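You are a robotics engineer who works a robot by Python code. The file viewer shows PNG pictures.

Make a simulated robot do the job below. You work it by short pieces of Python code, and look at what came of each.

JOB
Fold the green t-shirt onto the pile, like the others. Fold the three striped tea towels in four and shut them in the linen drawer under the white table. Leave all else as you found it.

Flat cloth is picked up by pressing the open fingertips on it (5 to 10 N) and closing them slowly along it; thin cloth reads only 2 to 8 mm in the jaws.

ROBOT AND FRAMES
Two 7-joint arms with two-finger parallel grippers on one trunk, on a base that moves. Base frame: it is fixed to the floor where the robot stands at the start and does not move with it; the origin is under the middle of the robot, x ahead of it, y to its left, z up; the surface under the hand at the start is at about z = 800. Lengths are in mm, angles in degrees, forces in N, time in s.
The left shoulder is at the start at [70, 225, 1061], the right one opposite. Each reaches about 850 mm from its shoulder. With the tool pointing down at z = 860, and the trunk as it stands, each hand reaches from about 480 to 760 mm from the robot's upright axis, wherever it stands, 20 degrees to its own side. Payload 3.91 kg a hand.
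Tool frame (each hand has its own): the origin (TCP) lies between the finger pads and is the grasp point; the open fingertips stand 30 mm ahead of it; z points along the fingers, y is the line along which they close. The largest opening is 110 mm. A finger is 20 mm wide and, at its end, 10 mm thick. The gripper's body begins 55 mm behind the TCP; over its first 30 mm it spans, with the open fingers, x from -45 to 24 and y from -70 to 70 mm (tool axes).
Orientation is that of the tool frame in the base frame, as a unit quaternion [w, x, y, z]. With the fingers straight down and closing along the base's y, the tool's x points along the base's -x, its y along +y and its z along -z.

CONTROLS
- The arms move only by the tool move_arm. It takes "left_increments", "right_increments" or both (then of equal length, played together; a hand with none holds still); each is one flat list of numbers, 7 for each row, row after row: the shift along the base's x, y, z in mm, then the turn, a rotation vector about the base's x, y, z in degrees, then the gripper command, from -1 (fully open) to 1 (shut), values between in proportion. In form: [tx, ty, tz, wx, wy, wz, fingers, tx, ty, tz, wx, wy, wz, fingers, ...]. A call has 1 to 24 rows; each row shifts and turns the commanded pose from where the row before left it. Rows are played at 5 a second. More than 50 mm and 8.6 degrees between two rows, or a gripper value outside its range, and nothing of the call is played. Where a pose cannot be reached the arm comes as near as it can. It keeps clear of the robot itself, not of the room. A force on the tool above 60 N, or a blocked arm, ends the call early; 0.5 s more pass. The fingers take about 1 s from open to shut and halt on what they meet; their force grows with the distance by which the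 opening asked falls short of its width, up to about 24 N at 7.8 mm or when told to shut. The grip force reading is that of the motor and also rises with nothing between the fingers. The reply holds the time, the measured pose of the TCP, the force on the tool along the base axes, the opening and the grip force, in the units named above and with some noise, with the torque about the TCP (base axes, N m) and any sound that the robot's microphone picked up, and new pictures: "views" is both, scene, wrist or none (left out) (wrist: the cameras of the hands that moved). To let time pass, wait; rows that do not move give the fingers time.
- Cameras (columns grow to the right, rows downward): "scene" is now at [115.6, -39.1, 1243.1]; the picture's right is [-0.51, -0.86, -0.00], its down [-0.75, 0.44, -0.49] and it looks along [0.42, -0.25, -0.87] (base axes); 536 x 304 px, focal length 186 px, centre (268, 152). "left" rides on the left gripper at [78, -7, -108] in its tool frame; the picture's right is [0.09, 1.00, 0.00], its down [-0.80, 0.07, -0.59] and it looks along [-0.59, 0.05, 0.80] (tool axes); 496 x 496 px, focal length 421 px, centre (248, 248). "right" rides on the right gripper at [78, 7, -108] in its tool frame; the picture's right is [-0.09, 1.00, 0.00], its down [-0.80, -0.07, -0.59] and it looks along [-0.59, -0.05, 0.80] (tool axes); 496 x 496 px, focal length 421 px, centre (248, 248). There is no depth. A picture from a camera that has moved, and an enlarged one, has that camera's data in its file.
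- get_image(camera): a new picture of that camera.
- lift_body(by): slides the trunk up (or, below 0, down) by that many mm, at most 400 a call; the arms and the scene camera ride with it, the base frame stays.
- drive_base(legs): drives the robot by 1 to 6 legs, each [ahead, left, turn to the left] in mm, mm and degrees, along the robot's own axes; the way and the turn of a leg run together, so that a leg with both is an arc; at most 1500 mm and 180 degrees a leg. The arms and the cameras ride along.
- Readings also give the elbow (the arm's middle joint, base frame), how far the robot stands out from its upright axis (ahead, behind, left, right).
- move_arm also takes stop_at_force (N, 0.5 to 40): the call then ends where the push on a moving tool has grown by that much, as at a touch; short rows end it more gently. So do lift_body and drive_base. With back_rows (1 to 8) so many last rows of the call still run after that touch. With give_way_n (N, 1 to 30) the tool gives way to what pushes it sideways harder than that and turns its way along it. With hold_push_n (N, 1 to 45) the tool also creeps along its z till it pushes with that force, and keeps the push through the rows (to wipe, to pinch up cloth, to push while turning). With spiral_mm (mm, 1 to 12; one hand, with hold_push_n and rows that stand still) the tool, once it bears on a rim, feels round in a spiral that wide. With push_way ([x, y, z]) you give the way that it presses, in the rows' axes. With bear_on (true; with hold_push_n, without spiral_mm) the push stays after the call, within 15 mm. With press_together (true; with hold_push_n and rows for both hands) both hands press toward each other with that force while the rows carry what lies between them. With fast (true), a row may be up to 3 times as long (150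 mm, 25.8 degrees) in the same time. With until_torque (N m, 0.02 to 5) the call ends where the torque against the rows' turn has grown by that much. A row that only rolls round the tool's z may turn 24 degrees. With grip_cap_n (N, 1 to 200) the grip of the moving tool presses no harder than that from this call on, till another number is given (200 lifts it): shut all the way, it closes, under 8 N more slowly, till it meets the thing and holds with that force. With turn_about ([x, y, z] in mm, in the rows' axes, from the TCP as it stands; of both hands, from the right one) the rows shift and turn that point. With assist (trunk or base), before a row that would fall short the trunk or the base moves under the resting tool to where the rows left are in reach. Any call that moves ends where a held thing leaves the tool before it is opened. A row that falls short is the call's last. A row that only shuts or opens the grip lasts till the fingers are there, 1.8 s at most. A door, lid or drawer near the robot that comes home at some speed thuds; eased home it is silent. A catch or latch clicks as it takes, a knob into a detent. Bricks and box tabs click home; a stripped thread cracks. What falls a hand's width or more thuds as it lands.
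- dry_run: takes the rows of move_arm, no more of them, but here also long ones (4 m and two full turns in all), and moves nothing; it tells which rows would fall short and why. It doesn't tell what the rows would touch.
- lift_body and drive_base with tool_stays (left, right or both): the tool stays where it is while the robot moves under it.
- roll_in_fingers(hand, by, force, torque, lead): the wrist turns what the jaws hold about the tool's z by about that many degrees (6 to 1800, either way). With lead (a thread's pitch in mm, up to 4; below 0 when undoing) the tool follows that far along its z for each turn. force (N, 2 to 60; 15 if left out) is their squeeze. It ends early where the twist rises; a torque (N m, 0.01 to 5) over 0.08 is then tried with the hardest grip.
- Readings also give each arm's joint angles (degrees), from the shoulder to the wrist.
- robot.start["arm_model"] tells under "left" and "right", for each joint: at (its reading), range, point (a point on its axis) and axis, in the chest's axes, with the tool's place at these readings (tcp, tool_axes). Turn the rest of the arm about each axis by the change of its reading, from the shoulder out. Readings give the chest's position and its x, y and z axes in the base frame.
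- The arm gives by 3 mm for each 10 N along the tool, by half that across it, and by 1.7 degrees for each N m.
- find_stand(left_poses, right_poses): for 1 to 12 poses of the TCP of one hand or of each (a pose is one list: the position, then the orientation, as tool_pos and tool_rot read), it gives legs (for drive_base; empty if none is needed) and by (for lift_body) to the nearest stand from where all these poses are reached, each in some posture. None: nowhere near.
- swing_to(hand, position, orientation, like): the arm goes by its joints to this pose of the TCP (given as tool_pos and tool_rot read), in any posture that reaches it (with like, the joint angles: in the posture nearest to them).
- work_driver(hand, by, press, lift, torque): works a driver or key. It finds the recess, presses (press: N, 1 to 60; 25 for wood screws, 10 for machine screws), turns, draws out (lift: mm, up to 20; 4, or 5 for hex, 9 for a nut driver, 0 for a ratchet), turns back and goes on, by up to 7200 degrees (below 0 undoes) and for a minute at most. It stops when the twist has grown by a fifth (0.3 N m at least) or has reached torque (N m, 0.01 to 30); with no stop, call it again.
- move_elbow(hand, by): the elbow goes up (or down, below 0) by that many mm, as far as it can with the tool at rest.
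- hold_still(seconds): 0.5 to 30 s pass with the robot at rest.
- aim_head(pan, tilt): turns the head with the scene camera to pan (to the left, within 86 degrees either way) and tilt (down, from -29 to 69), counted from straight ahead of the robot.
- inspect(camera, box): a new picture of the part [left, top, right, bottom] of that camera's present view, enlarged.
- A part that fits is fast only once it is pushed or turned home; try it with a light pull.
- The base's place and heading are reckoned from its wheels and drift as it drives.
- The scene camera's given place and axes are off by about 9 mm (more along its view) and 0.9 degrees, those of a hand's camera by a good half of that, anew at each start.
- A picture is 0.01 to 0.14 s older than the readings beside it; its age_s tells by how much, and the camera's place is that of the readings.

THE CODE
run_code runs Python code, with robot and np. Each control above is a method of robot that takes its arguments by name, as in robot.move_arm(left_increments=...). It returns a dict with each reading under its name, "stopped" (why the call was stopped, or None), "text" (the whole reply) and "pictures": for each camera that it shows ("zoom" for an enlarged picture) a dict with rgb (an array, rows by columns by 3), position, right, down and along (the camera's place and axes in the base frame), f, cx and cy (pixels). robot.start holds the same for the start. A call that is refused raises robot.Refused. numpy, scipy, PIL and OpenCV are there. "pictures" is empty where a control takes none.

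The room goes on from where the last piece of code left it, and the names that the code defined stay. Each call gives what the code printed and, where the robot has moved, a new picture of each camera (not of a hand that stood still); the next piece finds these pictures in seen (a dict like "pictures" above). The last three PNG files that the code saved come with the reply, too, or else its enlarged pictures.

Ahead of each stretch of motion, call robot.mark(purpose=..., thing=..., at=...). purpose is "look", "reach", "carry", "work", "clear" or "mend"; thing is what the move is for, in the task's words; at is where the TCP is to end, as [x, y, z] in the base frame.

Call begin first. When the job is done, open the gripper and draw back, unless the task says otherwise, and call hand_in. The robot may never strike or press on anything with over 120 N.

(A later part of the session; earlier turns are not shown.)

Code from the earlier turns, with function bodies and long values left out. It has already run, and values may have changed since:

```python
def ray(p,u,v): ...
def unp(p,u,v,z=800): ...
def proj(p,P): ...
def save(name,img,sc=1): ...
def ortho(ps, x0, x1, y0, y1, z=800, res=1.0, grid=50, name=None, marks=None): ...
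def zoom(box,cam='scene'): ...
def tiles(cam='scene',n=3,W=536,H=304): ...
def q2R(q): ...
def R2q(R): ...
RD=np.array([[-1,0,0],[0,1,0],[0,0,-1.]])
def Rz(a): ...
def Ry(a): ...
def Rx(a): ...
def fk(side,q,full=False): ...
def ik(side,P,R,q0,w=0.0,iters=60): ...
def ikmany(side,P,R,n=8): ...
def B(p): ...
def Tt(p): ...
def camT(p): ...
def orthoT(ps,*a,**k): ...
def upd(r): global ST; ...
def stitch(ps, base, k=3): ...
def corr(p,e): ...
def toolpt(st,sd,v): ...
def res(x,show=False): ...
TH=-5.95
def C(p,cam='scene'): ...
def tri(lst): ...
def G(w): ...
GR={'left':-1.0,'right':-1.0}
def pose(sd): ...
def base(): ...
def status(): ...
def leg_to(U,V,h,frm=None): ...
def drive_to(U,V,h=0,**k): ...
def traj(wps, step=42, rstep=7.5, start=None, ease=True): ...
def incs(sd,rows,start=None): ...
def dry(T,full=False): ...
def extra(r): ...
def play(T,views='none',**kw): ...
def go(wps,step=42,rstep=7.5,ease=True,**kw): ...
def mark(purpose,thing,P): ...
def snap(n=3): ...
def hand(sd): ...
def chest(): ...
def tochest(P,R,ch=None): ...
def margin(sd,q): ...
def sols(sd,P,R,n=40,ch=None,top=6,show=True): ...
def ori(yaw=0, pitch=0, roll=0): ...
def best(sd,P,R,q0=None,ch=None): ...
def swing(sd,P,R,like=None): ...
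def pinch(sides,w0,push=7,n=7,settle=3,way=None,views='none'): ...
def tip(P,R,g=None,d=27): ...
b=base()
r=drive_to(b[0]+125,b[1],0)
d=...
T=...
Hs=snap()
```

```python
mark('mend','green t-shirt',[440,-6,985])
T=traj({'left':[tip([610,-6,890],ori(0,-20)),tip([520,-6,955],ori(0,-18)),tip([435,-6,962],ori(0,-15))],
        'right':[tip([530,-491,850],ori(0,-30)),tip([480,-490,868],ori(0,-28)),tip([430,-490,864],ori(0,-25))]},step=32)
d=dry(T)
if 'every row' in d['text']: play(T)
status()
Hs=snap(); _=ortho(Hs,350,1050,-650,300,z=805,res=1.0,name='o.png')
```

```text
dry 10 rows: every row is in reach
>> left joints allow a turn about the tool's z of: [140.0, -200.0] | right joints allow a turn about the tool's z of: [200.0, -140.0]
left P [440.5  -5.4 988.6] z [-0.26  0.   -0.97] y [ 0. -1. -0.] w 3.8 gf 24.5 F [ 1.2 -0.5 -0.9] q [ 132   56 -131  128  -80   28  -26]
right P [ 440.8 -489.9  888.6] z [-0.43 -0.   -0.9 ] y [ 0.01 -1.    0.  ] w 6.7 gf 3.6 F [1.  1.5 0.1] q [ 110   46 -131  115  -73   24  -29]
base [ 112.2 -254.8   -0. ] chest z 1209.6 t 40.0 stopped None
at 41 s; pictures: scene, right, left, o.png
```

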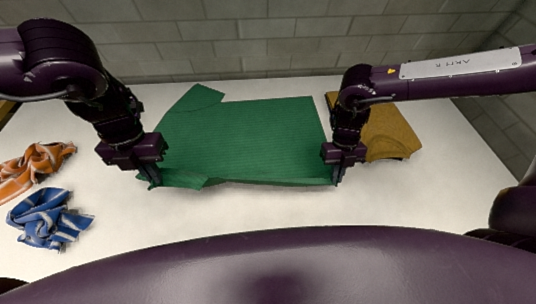

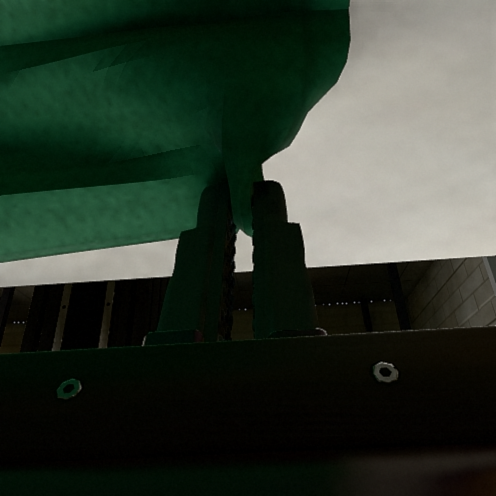

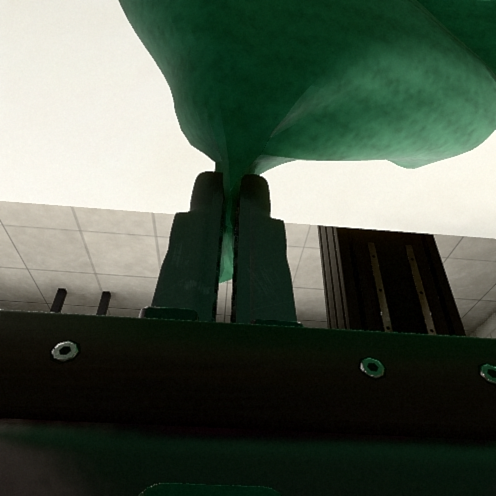

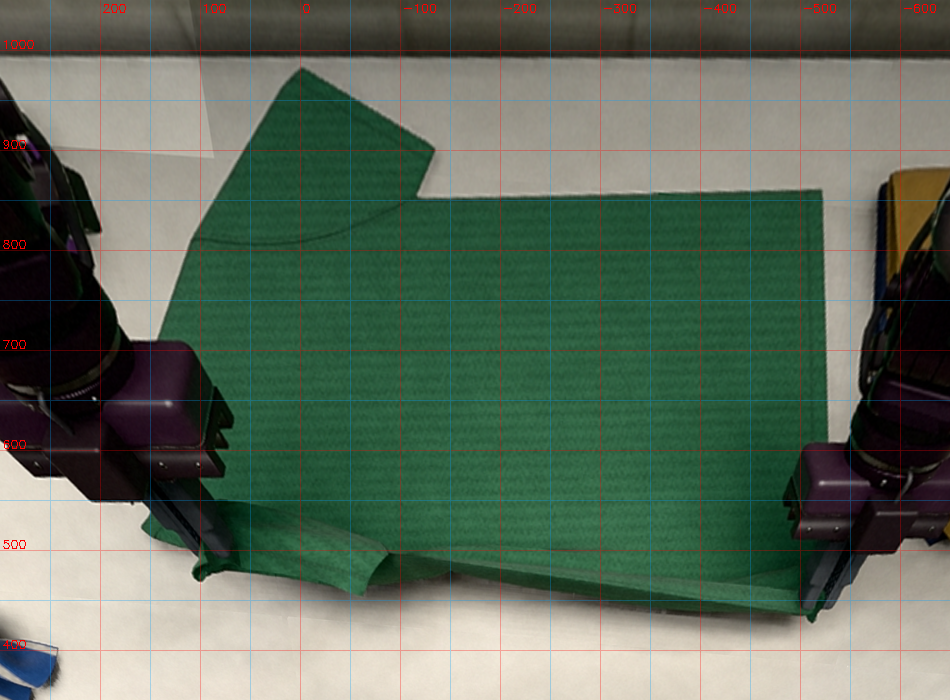

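```python
def mk(pl,pr):
    return traj({'left':[tip([455,-6,930],ori(0,-15+(pl+15)*.3)),tip([510,-6,885],ori(0,-15+(pl+15)*.7)),tip([560,-6,858],ori(0,pl)),tip([592,-6,845],ori(0,pl))],
        'right':[tip([440,-490,848],ori(0,-25+(pr+25)*.3)),tip([470,-490,842],ori(0,-25+(pr+25)*.7)),tip([495,-490,840],ori(0,pr)),tip([512,-490,838],ori(0,pr))]},step=28)
for pl,pr in [(-50,-50),(-45,-45),(-40,-45),(-40,-40),(-35,-40),(-30,-40),(-30,-35)]:
    T=mk(pl,pr); print(pl,pr); d=dry(T)
    if 'every row' in d['text']: break
mark('work','green t-shirt',[605,-6,865])
if 'every row' in d['text']: play(T)
status()
Hs=snap(); _=ortho(Hs,350,1050,-650,300,z=805,res=1.0,name='o.png')
```

```text
-50 -50
dry 9 rows: left hand would fall short: row 6, 7, 8, 9 (row 6: joint 3, 5 at its end (1 is at the shoulder); short by 15.0 mm and 3.0 degrees; no clear posture reaches the last pose from here; it does with the base 200.0 mm ahead and 0.0 to the left; it does with the tool turned by [-3.0, -30.0, 0.0] degrees about the base axes; with assist the robot looks for a place from which the rows are in reach)
right hand would fall short: row 7, 8 (row 7: joint 3, 5 at its end (1 is at the shoulder); short by 4.0 mm and 1.0 degrees; the last pose is in reach with the trunk moved by 150.0 mm; with assist the robot looks for a place from which the rows are in reach)
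-45 -45
dry 9 rows: left hand would fall short: row 7, 8, 9 (row 7: joint 3, 5 at its end (1 is at the shoulder); short by 26.0 mm and 4.0 degrees; the last pose is in reach with the trunk moved by 100.0 mm; with assist the robot looks for a place from which the rows are in reach)
-40 -45
dry 9 rows: left hand would fall short: row 7, 8, 9 (row 7: joint 3, 5 at its end (1 is at the shoulder); short by 7.0 mm and 1.0 degrees; the last pose is in reach with the trunk moved by 100.0 mm; with assist the robot looks for a place from which the rows are in reach)
-40 -40
dry 9 rows: left hand would fall short: row 7, 8, 9 (row 7: joint 3, 5 at its end (1 is at the shoulder); short by 7.0 mm and 1.0 degrees; the last pose is in reach with the trunk moved by 100.0 mm; with assist the robot looks for a place from which the rows are in reach)
-35 -40
dry 9 rows: left hand would fall short: row 9 (row 9: joint 3, 5 at its end (1 is at the shoulder); short by 15.0 mm and 0.0 degrees; the last pose is in reach with the trunk moved by 100.0 mm; with assist the robot looks for a place from which the rows are in reach)
-30 -40
dry 9 rows: every row is in reach
>> left joints allow a turn about the tool's z of: [110.0, -230.0] | right joints allow a turn about the tool's z of: [220.0, -120.0]
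left P [607.4  -5.9 868.3] z [-0.5  -0.01 -0.87] y [ 0.   -1.    0.01] w 3.8 gf 24.0 F [-1.4  0.9 -1.1] q [ 100   15 -145   61  -75   54  -57]
right P [ 529.9 -490.1  857.8] z [-0.64  0.   -0.77] y [-0.01 -1.   -0.  ] w 6.7 gf 3.7 F [0.6 1.  0.6] q [ 100   20 -142   75  -76   52  -50]
base [ 112.2 -254.8   -0. ] chest z 1212.9 t 43.0 stopped None
at 43 s; pictures: scene, right, left, o.png
```

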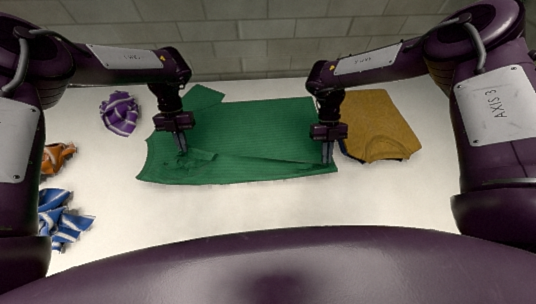

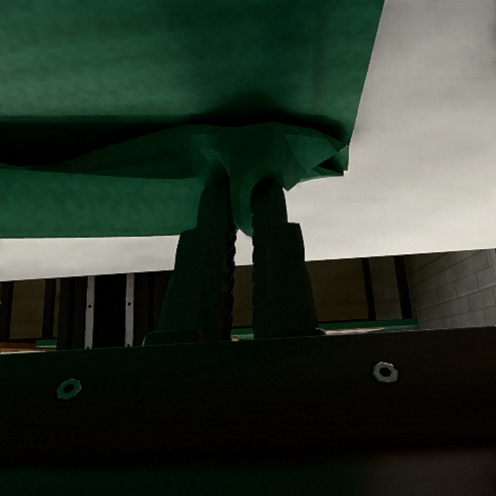

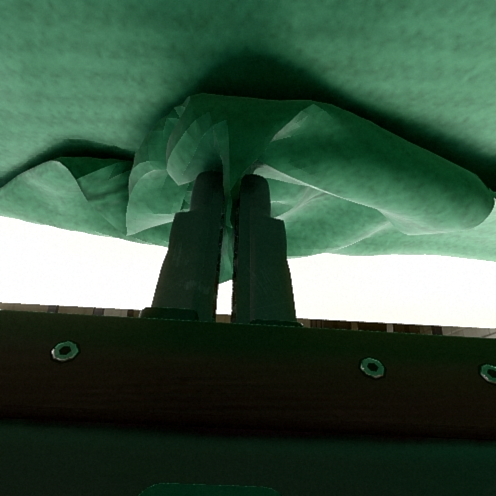

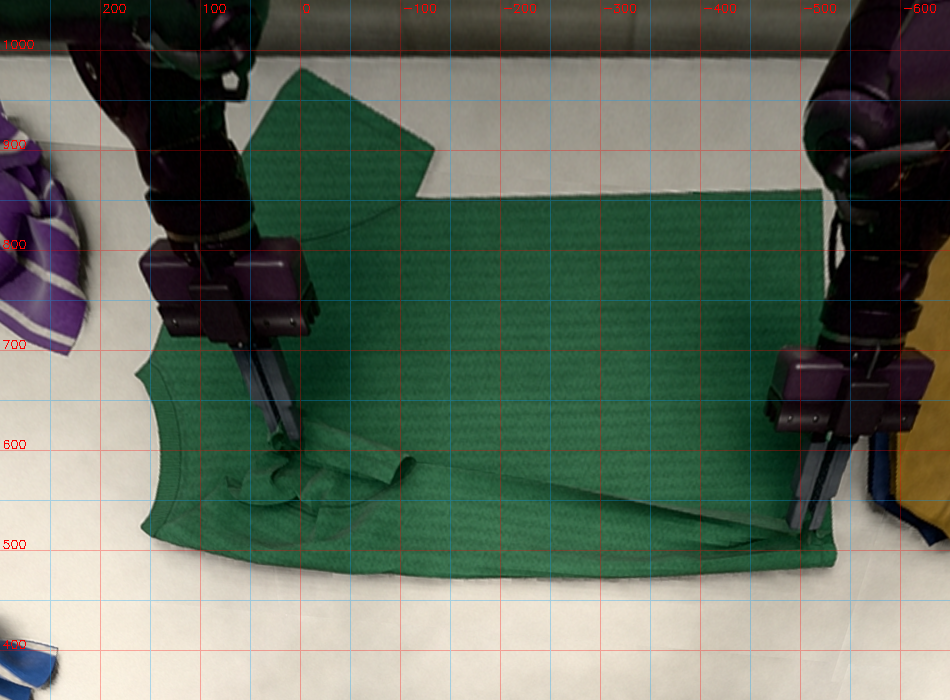

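```python
z=zoom([125,125,235,190]); save('z.png',z['rgb'],2)
```

```text
at 43 s; pictures: z.png
```

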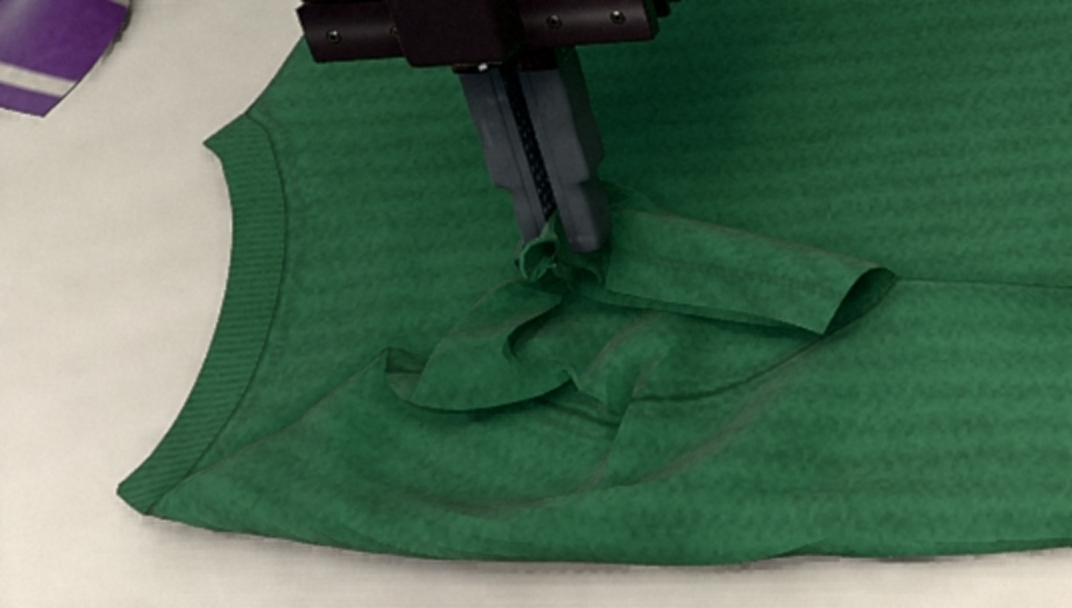

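```python
mark('work','green t-shirt',[650,8,865])
T=traj({'left':[tip([642,8,840],ori(0,-23))],'right':[tip([520,-490,836],ori(0,-40))]},step=20)
d=dry(T); play(T)
z=zoom([125,115,345,195]); save('z.png',z['rgb'],2)
mark('clear','green t-shirt',[690,8,920])
T={'left':[tip([642,8,840],ori(0,-23),G(45)),tip([650,8,842],ori(0,-21),G(50)),tip([665,8,855],ori(0,-16),G(50)),tip([685,5,885],ori(0,-9),G(50)),tip([695,0,915],ori(0,-2),G(50))],
   'right':[tip([520,-490,836],ori(0,-40),G(45)),tip([530,-490,838],ori(0,-36),G(50)),tip([555,-490,850],ori(0,-29),G(50)),tip([590,-490,875],ori(0,-21),G(50)),tip([620,-490,900],ori(0,-13),G(50))]}
d=dry(T); play(T); status()
Hs=snap(); _=ortho(Hs,350,1050,-650,300,z=805,res=1.0,name='o.png')
```

```text
dry 4 rows: every row is in reach
>> left joints allow a turn about the tool's z of: [110.0, -240.0] | right joints allow a turn about the tool's z of: [230.0, -120.0]
dry 5 rows: every row is in reach
>> left joints allow a turn about the tool's z of: [130.0, -230.0] | right joints allow a turn about the tool's z of: [220.0, -130.0]
left P [695.9   0.7 942. ] z [-0.03  0.   -1.  ] y [ 0.01 -1.   -0.  ] w 49.9 gf 0.1 F [ 1.1  1.2 -0.3] q [ 111   29 -130   72  -69   27  -48]
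right P [ 625.6 -490.1  927. ] z [-0.23  0.   -0.97] y [-0. -1.  0.] w 50.2 gf 0.0 F [ 0.1 -0.9  0.2] q [ 113   29 -134   82  -70   34  -42]
base [ 112.2 -254.8   -0. ] chest z 1209.0 t 46.9 stopped None
at 47 s; pictures: scene, right, left, z.png, o.png
```

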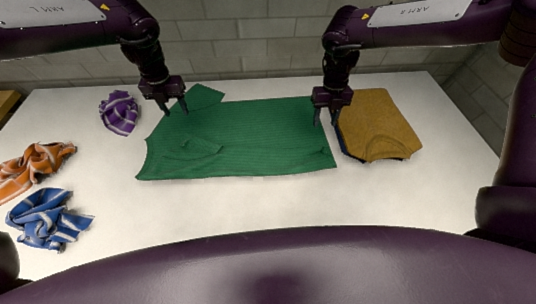

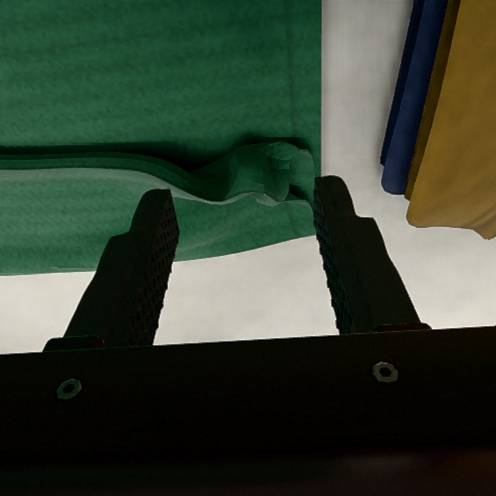

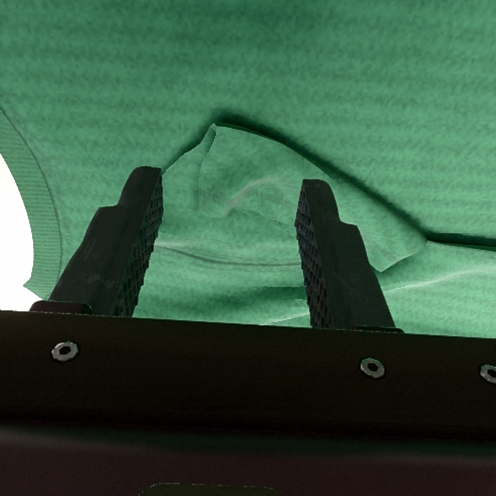

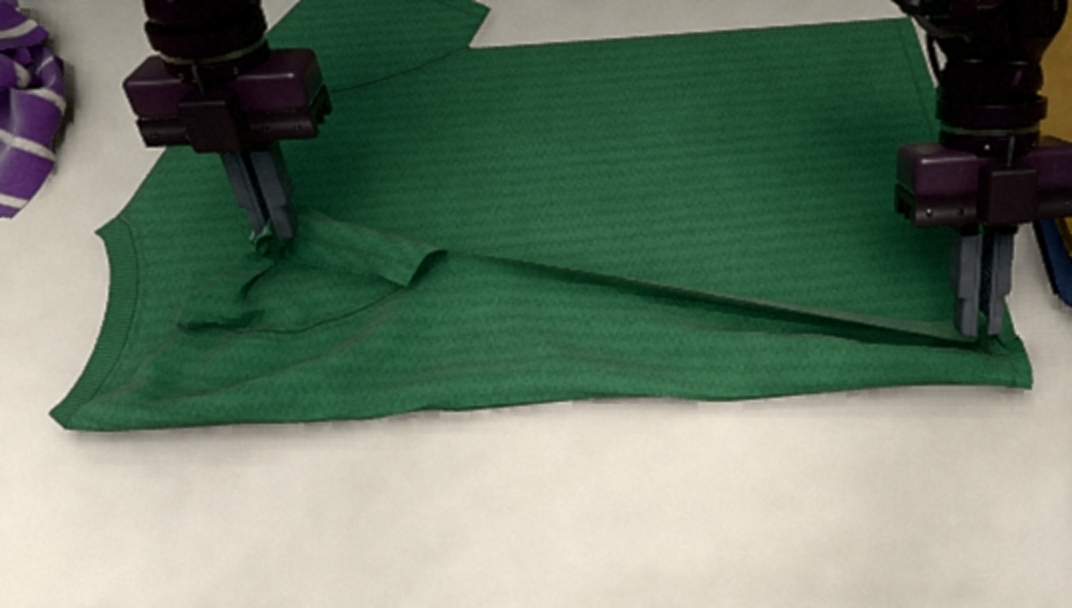

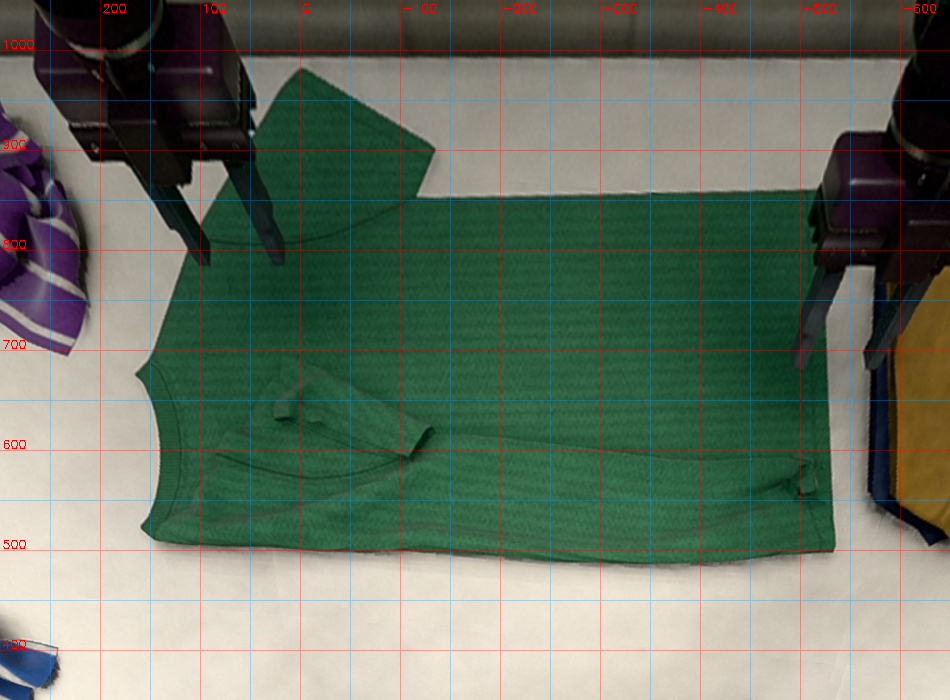

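```python
z1=zoom([165,125,245,170]); z2=zoom([285,130,345,175])
zl=zoom([130,90,470,300],'left'); zr=zoom([130,100,390,260],'right')
def brighten(im,g=0.6): return (255*(im/255.)**g).astype(np.uint8)
def padto(a,h,w):
    o=np.zeros((h,w,3),np.uint8); o[:a.shape[0],:a.shape[1]]=a; return o
def sheet(ims,name,cols=2,sc=1):
    h=max(i.shape[0] for i in ims); w=max(i.shape[1] for i in ims); ims=[padto(i,h,w) for i in ims]
    while len(ims)%cols: ims.append(np.zeros((h,w,3),np.uint8))
    save(name,np.vstack([np.hstack(ims[i:i+cols]) for i in range(0,len(ims),cols)]),sc); print('tile',w,h)
sheet([brighten(z1['rgb']),brighten(z2['rgb']),zl['rgb'],brighten(zr['rgb'])],'z.png',sc=1.3)
Z1,Z2,ZL,ZR=C(z1),C(z2),C(zl,'left'),C(zr,'right')
```

```text
tile 536 496
at 47 s; pictures: z.png
```

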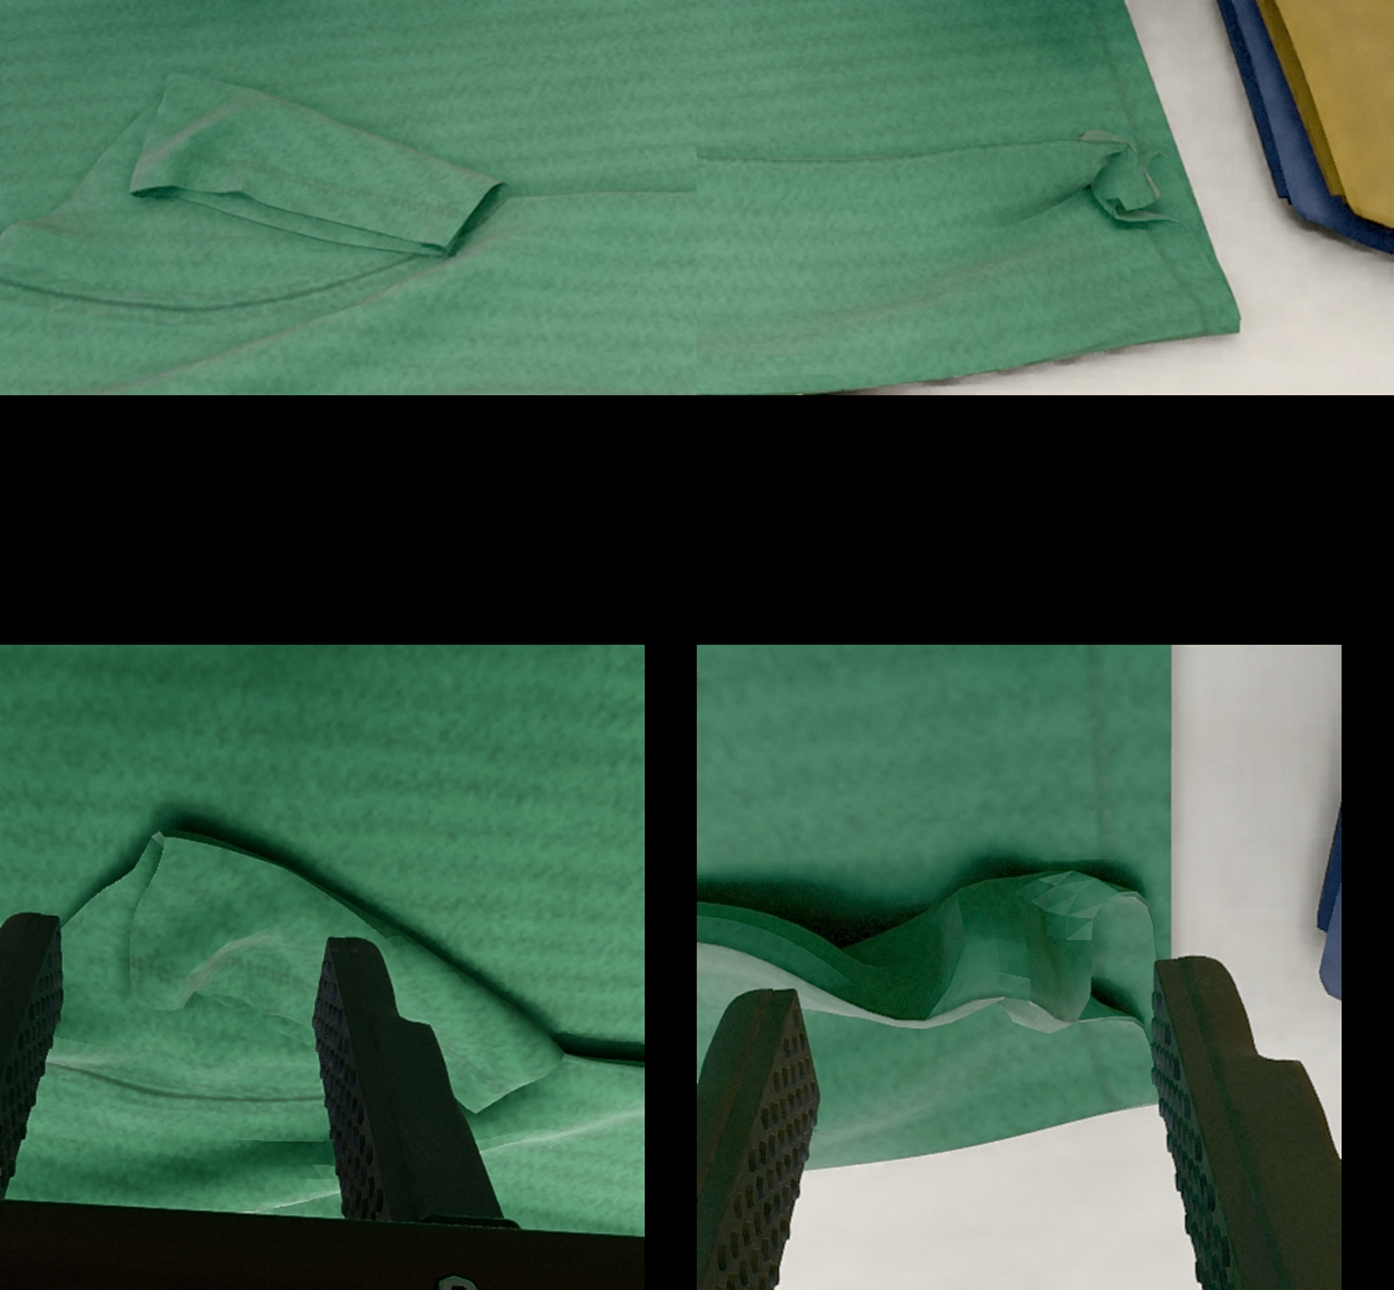

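```python
print(tri([(Z1,(131,56)),(ZL,(123,145))]))
print(tri([(Z1,(345,194)),(ZL,(367,359))]))
print(tri([(Z1,(387,141.5)),(ZL,(433,314))]))
print(tri([(Z1,(101,147)),(ZL,(101,272))]))
def zz(x,y): return ((x-697)/1.3,y/1.3)
def zr_(x,y): return ((x-697)/1.3,(y-645)/1.3)
print(tri([(Z2,zz(1090,130)),(ZR,zr_(1075,870))]))
print(tri([(Z2,zz(1120,215)),(ZR,zr_(1050,1030))]))
print(tri([(Z2,zz(1160,153)),(ZR,zr_(1135,893))]))
a=ortho(Z1,540,740,-150,100,z=815,res=0.5,grid=25,name='o.png')
a=ortho(Z2,480,660,-580,-380,z=822,res=0.5,grid=25,name='o2.png')
```

```text
(array([684.1,  12.7, 818.1]), [1.4, 1.9])
(array([ 583.8, -112.7,  817.3]), [0.7, 0.7])
(array([ 615. , -134.3,  818.2]), [1.6, 1.9])
(array([624. ,  20.3, 817.7]), [0.7, 0.7])
(array([ 591.3, -501.1,  814. ]), [16.9, 31.2])
(array([ 547. , -497.2,  819.4]), [9.5, 14.9])
(array([ 579.5, -521.4,  812.2]), [3.6, 6.3])
at 47 s; pictures: o.png, o2.png
```

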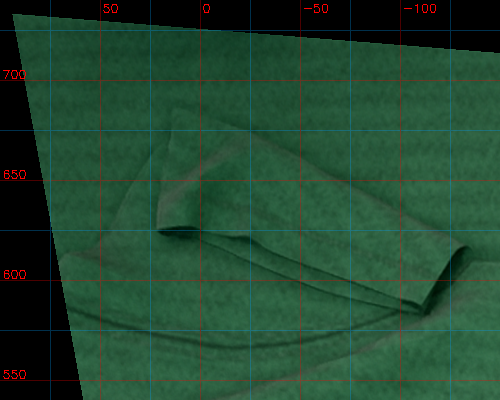

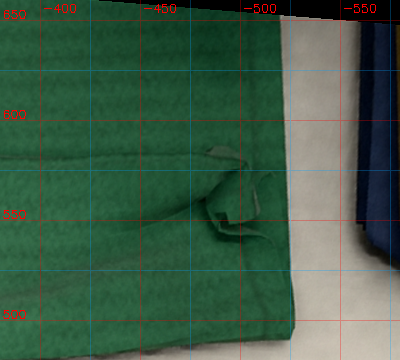

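```python
def o2(yaw=0,lu=0,lv=0):
    # yaw 0: camera on the far side, jaws along V. lu>0: fingers lean to +U, lv>0: to +V
    return Ry(-lu)@Rx(lv)@Rz(yaw)@RD@Rz(180)
def tp(P,R,g=None): return tip(P,R,g,30)
def shut(sides,ws,**kw):
    r=upd(robot.move_arm(views='none',**{s+'_increments':[float(a) for w in ws for a in [0,0,0,0,0,0,G(w)]] for s in sides},**kw)); extra(r)
    for s in sides: GR[s]=G(ws[-1])
    return r
mark('mend','green t-shirt',[633,2,841])
T=traj({'left':[tp([640,2,850],o2(75),G(40)),tp([633,2,830],o2(90)),tp([633,2,811],o2(90))],
        'right':[tp([575,-498,850],o2(-75),G(56)),tp([565,-500,830],o2(-90)),tp([565,-500,808],o2(-90))]},step=20,rstep=8.3)
d=dry(T); play(T); status()
hl=hand('left'); hr=hand('right')
```

```text
dry 14 rows: every row is in reach
>> left joints allow a turn about the tool's z of: [230.0, -130.0] | right joints allow a turn about the tool's z of: [120.0, -230.0]
left P [632.4   1.4 841.2] z [-0.  0. -1.] y [ 1. -0. -0.] w 40.6 gf 0.0 F [-0.8  1.8  0. ] q [  94   42 -115   86  -67    4   44]
right P [ 564.9 -500.1  837.3] z [-0. -0. -1.] y [-1.  0.  0.] w 56.3 gf 0.1 F [1.8 1.4 0. ] q [ 100   48 -124  103  -63    0   54]
base [ 112.2 -254.8   -0. ] chest z 1209.8 t 50.2 stopped None
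at 50 s; pictures: scene, right, left
```

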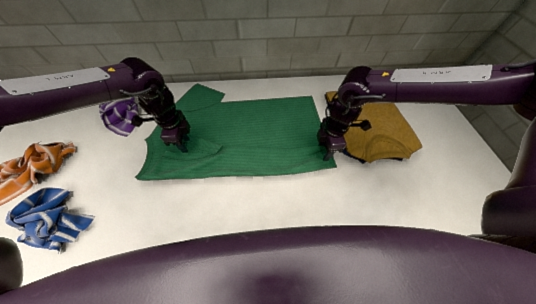

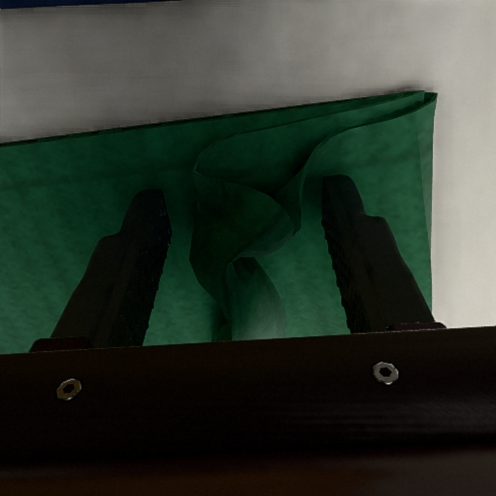

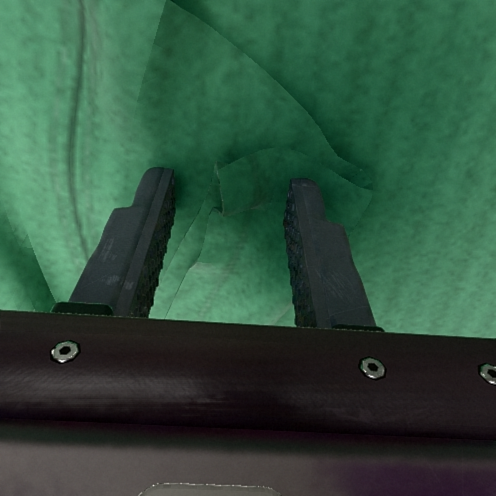

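```python
shut(['left','right'],[20,0,0]); status()
mark('mend','green t-shirt',[590,5,920])
T=traj({'left':[tp([628,3,845],o2(90,-3)),tp([585,6,895],o2(90,-12))],
        'right':[tp([560,-500,828],o2(-90,-3)),tp([535,-500,852],o2(-90,-12))]},step=28)
play(T); status()
Hs=snap(); save('s.png',Hs['rgb'][200:650,330:1130],1.3)
```

```text
>> left joints allow a turn about the tool's z of: [230.0, -130.0] | right joints allow a turn about the tool's z of: [120.0, -230.0]
left P [632.9   1.8 841.3] z [-0. -0. -1.] y [ 1. -0. -0.] w 3.5 gf 8.5 F [ 0.3  0.7 -0.4] q [  93   42 -115   85  -68    4   43]
right P [ 564.5 -500.6  837.8] z [-0.   -0.01 -1.  ] y [-1.  0.  0.] w 4.2 gf 6.2 F [ 1.1  0.8 -0.7] q [ 100   48 -124  103  -63    0   54]
base [ 112.2 -254.8   -0. ] chest z 1209.8 t 60.5 stopped None
>> left joints allow a turn about the tool's z of: [220.0, -130.0] | right joints allow a turn about the tool's z of: [120.0, -230.0]
left P [590.5   5.7 924.5] z [-0.2   0.   -0.98] y [ 0.98  0.   -0.2 ] w 3.5 gf 8.9 F [ 0.4 -0.5  0. ] q [ 109   41 -124   91  -77   23   46]
right P [ 541.8 -499.1  881.9] z [-0.21  0.   -0.98] y [-0.98  0.    0.21] w 4.2 gf 5.9 F [ 1.2  0.2 -0.3] q [ 105   45 -123  102  -73   15   53]
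base [ 112.2 -254.8   -0. ] chest z 1210.8 t 62.0 stopped None
at 62 s; pictures: scene, right, left, s.png
```

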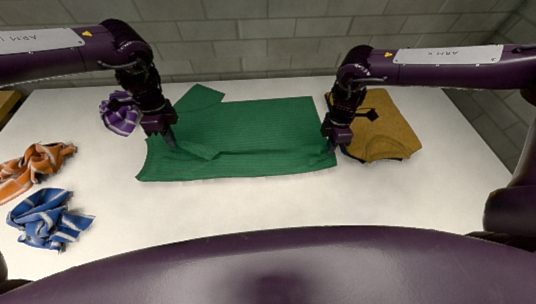

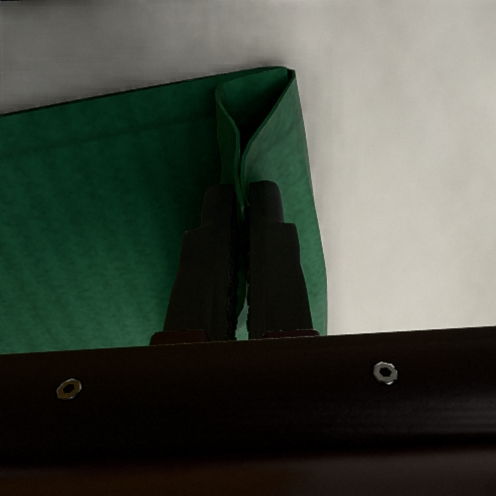

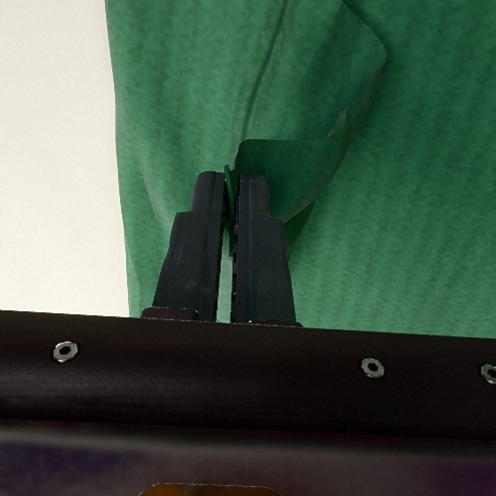

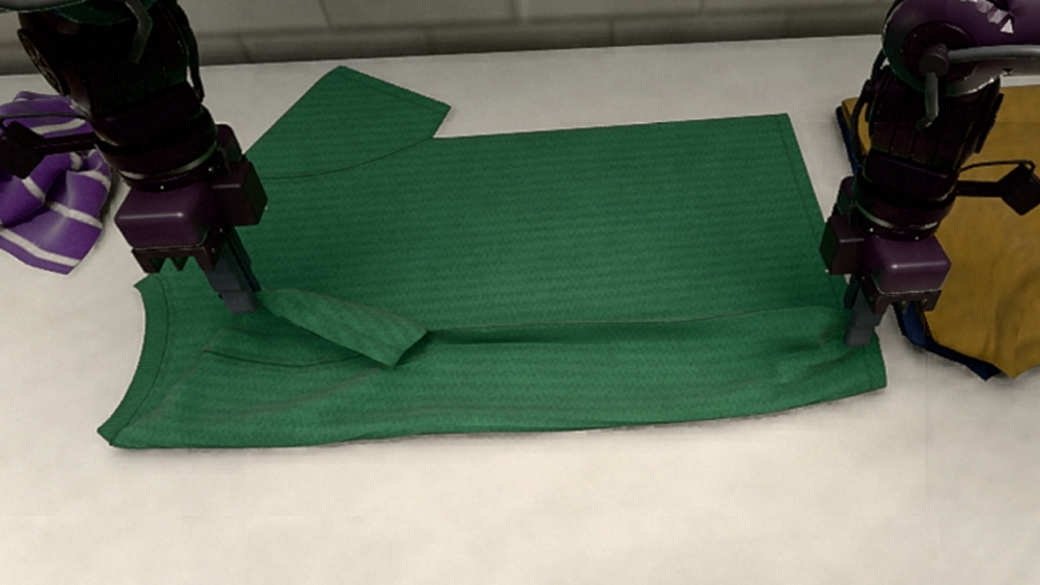

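```python
mark('mend','green t-shirt',[375,10,915])
T=traj({'left':[tp([520,10,985],o2(90,-16)),tp([450,12,995],o2(90,-20)),tp([390,12,950],o2(90,-22)),tp([360,12,890],o2(90,-22))],
        'right':[tp([495,-500,873],o2(-90,-16)),tp([460,-500,873],o2(-90,-20)),tp([430,-500,860],o2(-90,-22)),tp([415,-500,838],o2(-90,-22))]},step=32)
d=dry(T)
if 'every row' in d['text']: play(T)
status()
Hs=snap(); _=ortho(Hs,300,1050,-650,300,z=805,res=1.0,name='o.png')
```

```text
dry 12 rows: every row is in reach
>> left joints allow a turn about the tool's z of: [230.0, -110.0] | right joints allow a turn about the tool's z of: [110.0, -230.0]
left P [371.1  12.4 917.1] z [-0.38 -0.   -0.93] y [ 0.93 -0.   -0.38] w 3.5 gf 8.8 F [ 0.1  0.6 -1.4] q [ 127   60 -142  133  -74   20   63]
right P [ 425.  -500.1  864.4] z [-0.37  0.   -0.93] y [-0.93 -0.    0.37] w 4.2 gf 6.1 F [1.2 1.8 0.6] q [ 105   52 -128  118  -73   15   60]
base [ 112.2 -254.8   -0. ] chest z 1209.6 t 65.1 stopped None
at 65 s; pictures: scene, right, left, o.png
```

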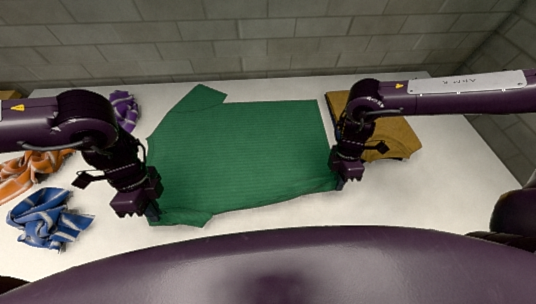

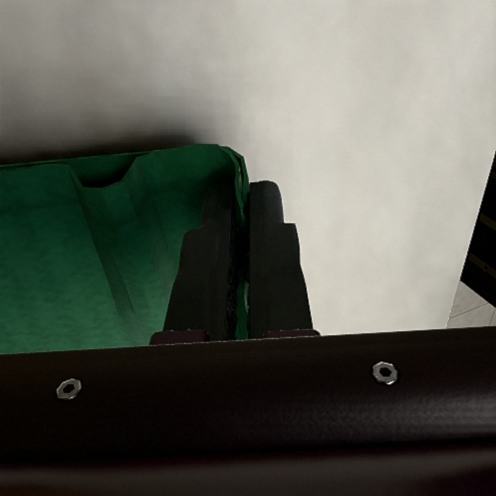

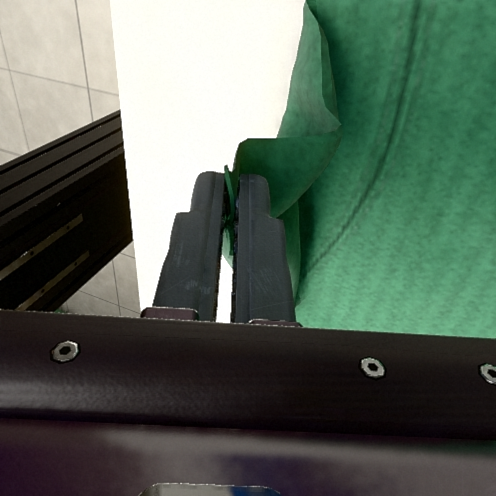

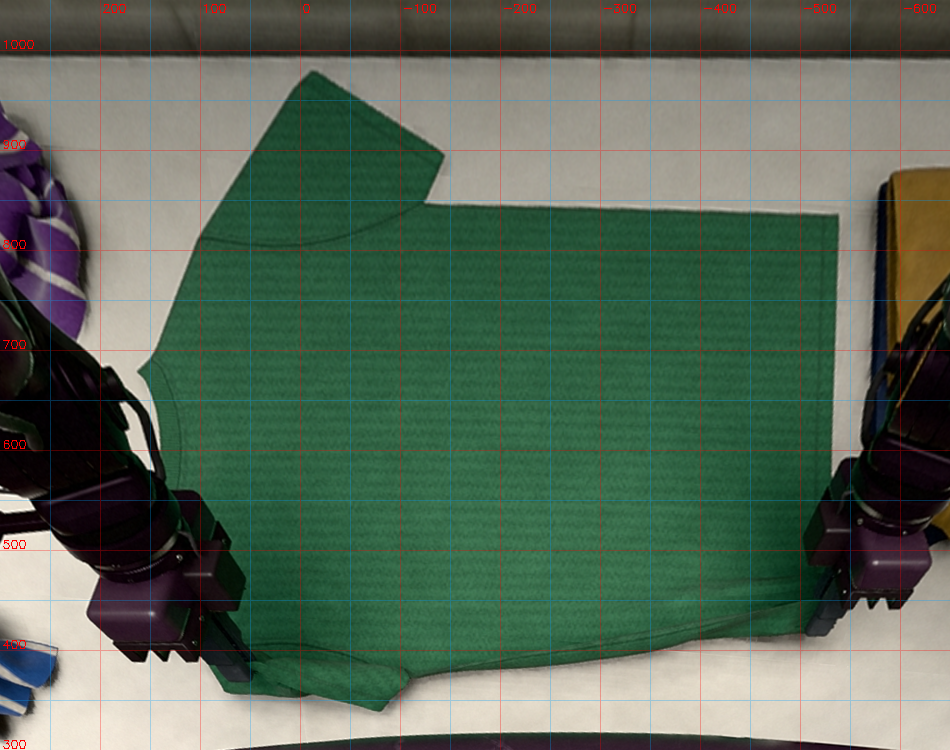

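```python
mark('work','green t-shirt',[570,8,885])
T=traj({'left':[tp([450,12,895],o2(90,-25)),tp([520,10,880],o2(90,-28)),tp([560,8,862],o2(90,-30))],
        'right':[tp([435,-499,838],o2(-90,-27)),tp([455,-498,836],o2(-90,-32)),tp([470,-497,832],o2(-90,-35))]},step=28)
d=dry(T)
if 'every row' in d['text']: play(T)
status()
Hs=snap(); _=ortho(Hs,300,1050,-650,300,z=805,res=1.0,name='o.png')
```

```text
dry 9 rows: every row is in reach
>> left joints allow a turn about the tool's z of: [210.0, -140.0] | right joints allow a turn about the tool's z of: [120.0, -220.0]
left P [575.4   7.6 888.3] z [-0.5   0.   -0.87] y [ 0.87  0.   -0.5 ] w 3.5 gf 9.3 F [-0.5  0.7 -0.8] q [ 107   23 -142   75  -75   48   38]
right P [ 487.4 -497.3  857. ] z [-0.58 -0.   -0.82] y [-0.82  0.    0.58] w 4.2 gf 5.6 F [1.2 0.1 0. ] q [ 102   33 -134   91  -76   37   48]
base [ 112.2 -254.8   -0. ] chest z 1210.1 t 67.8 stopped None
at 68 s; pictures: scene, right, left, o.png
```

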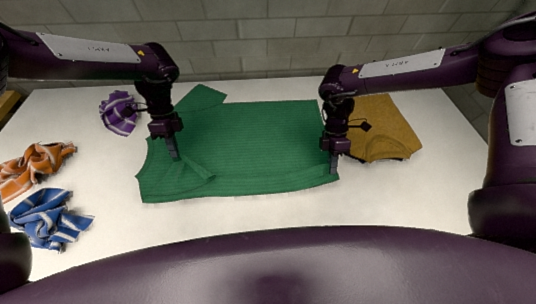

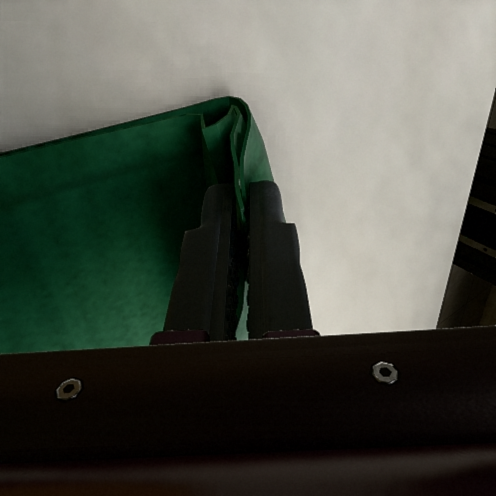

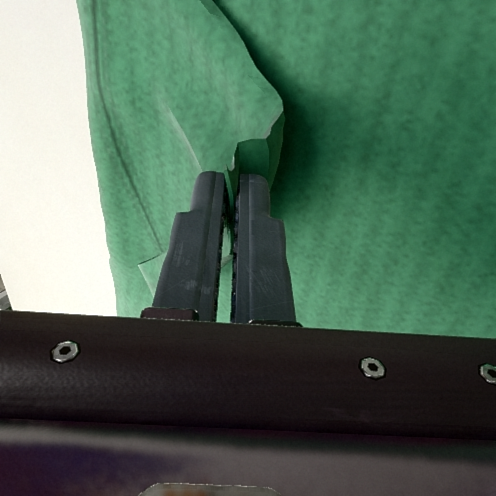

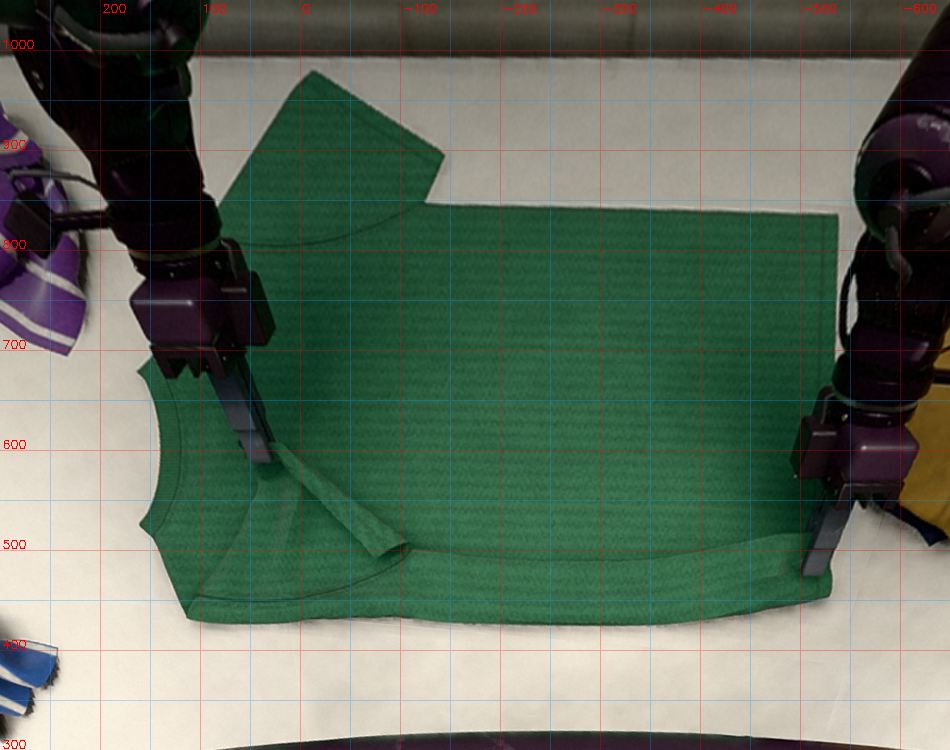

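```python
mark('work','green t-shirt',[640,4,860])
T=traj({'left':[tp([600,6,848],o2(90,-27)),tp([632,4,830],o2(90,-23))],
        'right':[tp([476,-499,828],o2(-90,-35)),tp([482,-500,822],o2(-90,-35))]},step=22)
d=dry(T)
if 'every row' in d['text']: play(T)
status()
Hs=snap(); _=ortho(Hs,300,1050,-650,300,z=805,res=1.0,name='o.png')
```

```text
dry 5 rows: every row is in reach
>> left joints allow a turn about the tool's z of: [200.0, -150.0] | right joints allow a turn about the tool's z of: [130.0, -220.0]
left P [644.7   3.5 858. ] z [-0.39  0.   -0.92] y [ 0.92  0.   -0.39] w 3.5 gf 9.1 F [-0.6  0.2  0. ] q [  99   15 -144   56  -70   50   34]
right P [ 499.6 -500.6  846.5] z [-0.58 -0.   -0.82] y [-0.82  0.    0.58] w 4.2 gf 5.3 F [1.2 1.5 0.3] q [ 100   31 -134   87  -76   38   46]
base [ 112.2 -254.8   -0. ] chest z 1210.1 t 69.5 stopped None
at 70 s; pictures: scene, right, left, o.png
```

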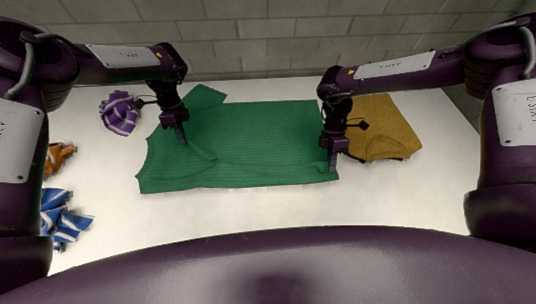

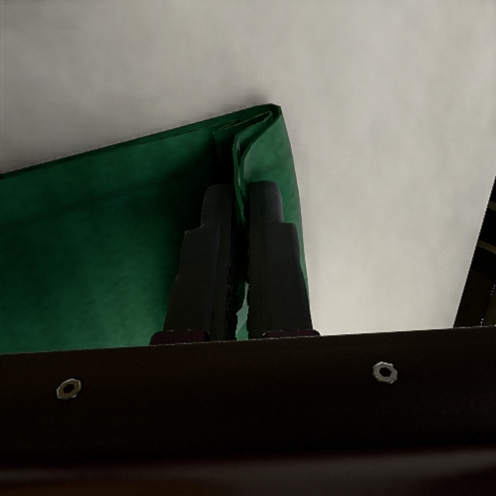

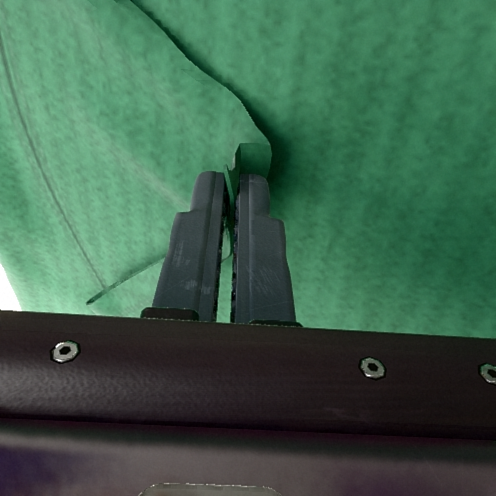

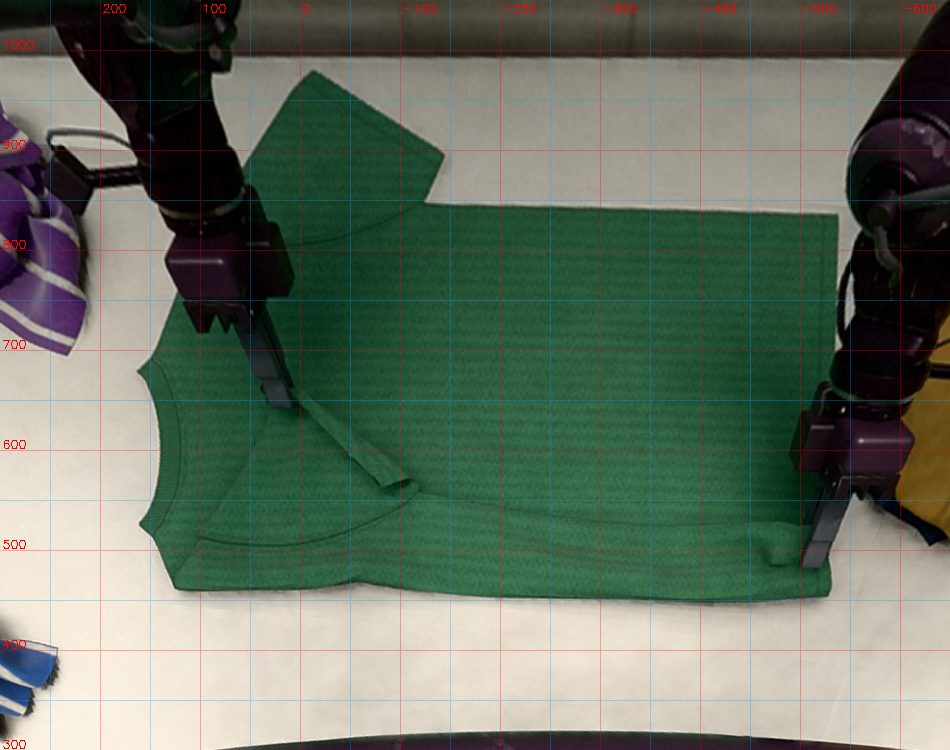

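```python
mark('clear','green t-shirt',[700,0,910])
T={'left':[tp([634,4,826],o2(90,-23),G(30)),tp([640,4,826],o2(90,-21),G(40)),tp([655,4,832],o2(90,-17),G(40)),tp([680,2,852],o2(90,-10),G(40)),tp([700,0,880],o2(90,-3),G(40))],
   'right':[tp([486,-500,824],o2(-90,-33),G(30)),tp([494,-500,826],o2(-90,-29),G(40)),tp([512,-502,834],o2(-90,-23),G(40)),tp([540,-506,854],o2(-90,-15),G(40)),tp([570,-512,880],o2(-90,-7),G(40))]}
d=dry(T); play(T); status()
def fs(L=None,R=None):
    kw={}
    if L: kw['left_poses']=[[float(a) for a in B(p[0])]+R2q(Rz(TH)@p[1]) for p in L]
    if R: kw['right_poses']=[[float(a) for a in B(p[0])]+R2q(Rz(TH)@p[1]) for p in R]
    r=robot.find_stand(**kw); print(r['text'].replace('\n',' ')); return r
for u in [900,946,980,1010]:
    fs([([u,-12,832],o2(90))],[([u-60,-520,832],o2(-90))])
Hs=snap(); _=ortho(Hs,300,1050,-650,300,z=803,res=1.0,name='o.png')
```

```text
dry 5 rows: every row is in reach
>> left joints allow a turn about the tool's z of: [220.0, -140.0] | right joints allow a turn about the tool's z of: [120.0, -230.0]
left P [699.9   1.4 909.8] z [-0.06 -0.   -1.  ] y [ 1.    0.   -0.06] w 39.7 gf 0.0 F [-0.2  1.9 -0.1] q [ 106   27 -130   68  -67   27   40]
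right P [ 572.7 -511.9  910.5] z [-0.12  0.01 -0.99] y [-0.99 -0.    0.12] w 40.0 gf 0.1 F [0.8 0.2 0.3] q [ 114   45 -129  101  -69   17   52]
base [ 112.2 -254.8   -0. ] chest z 1209.5 t 71.6 stopped None
legs: [[150.0, 0.0, 0.0]] by: -200.0
legs: [[150.0, 0.0, 0.0]] by: -200.0
legs: None by: None
legs: None by: None
at 72 s; pictures: scene, right, left, o.png
```

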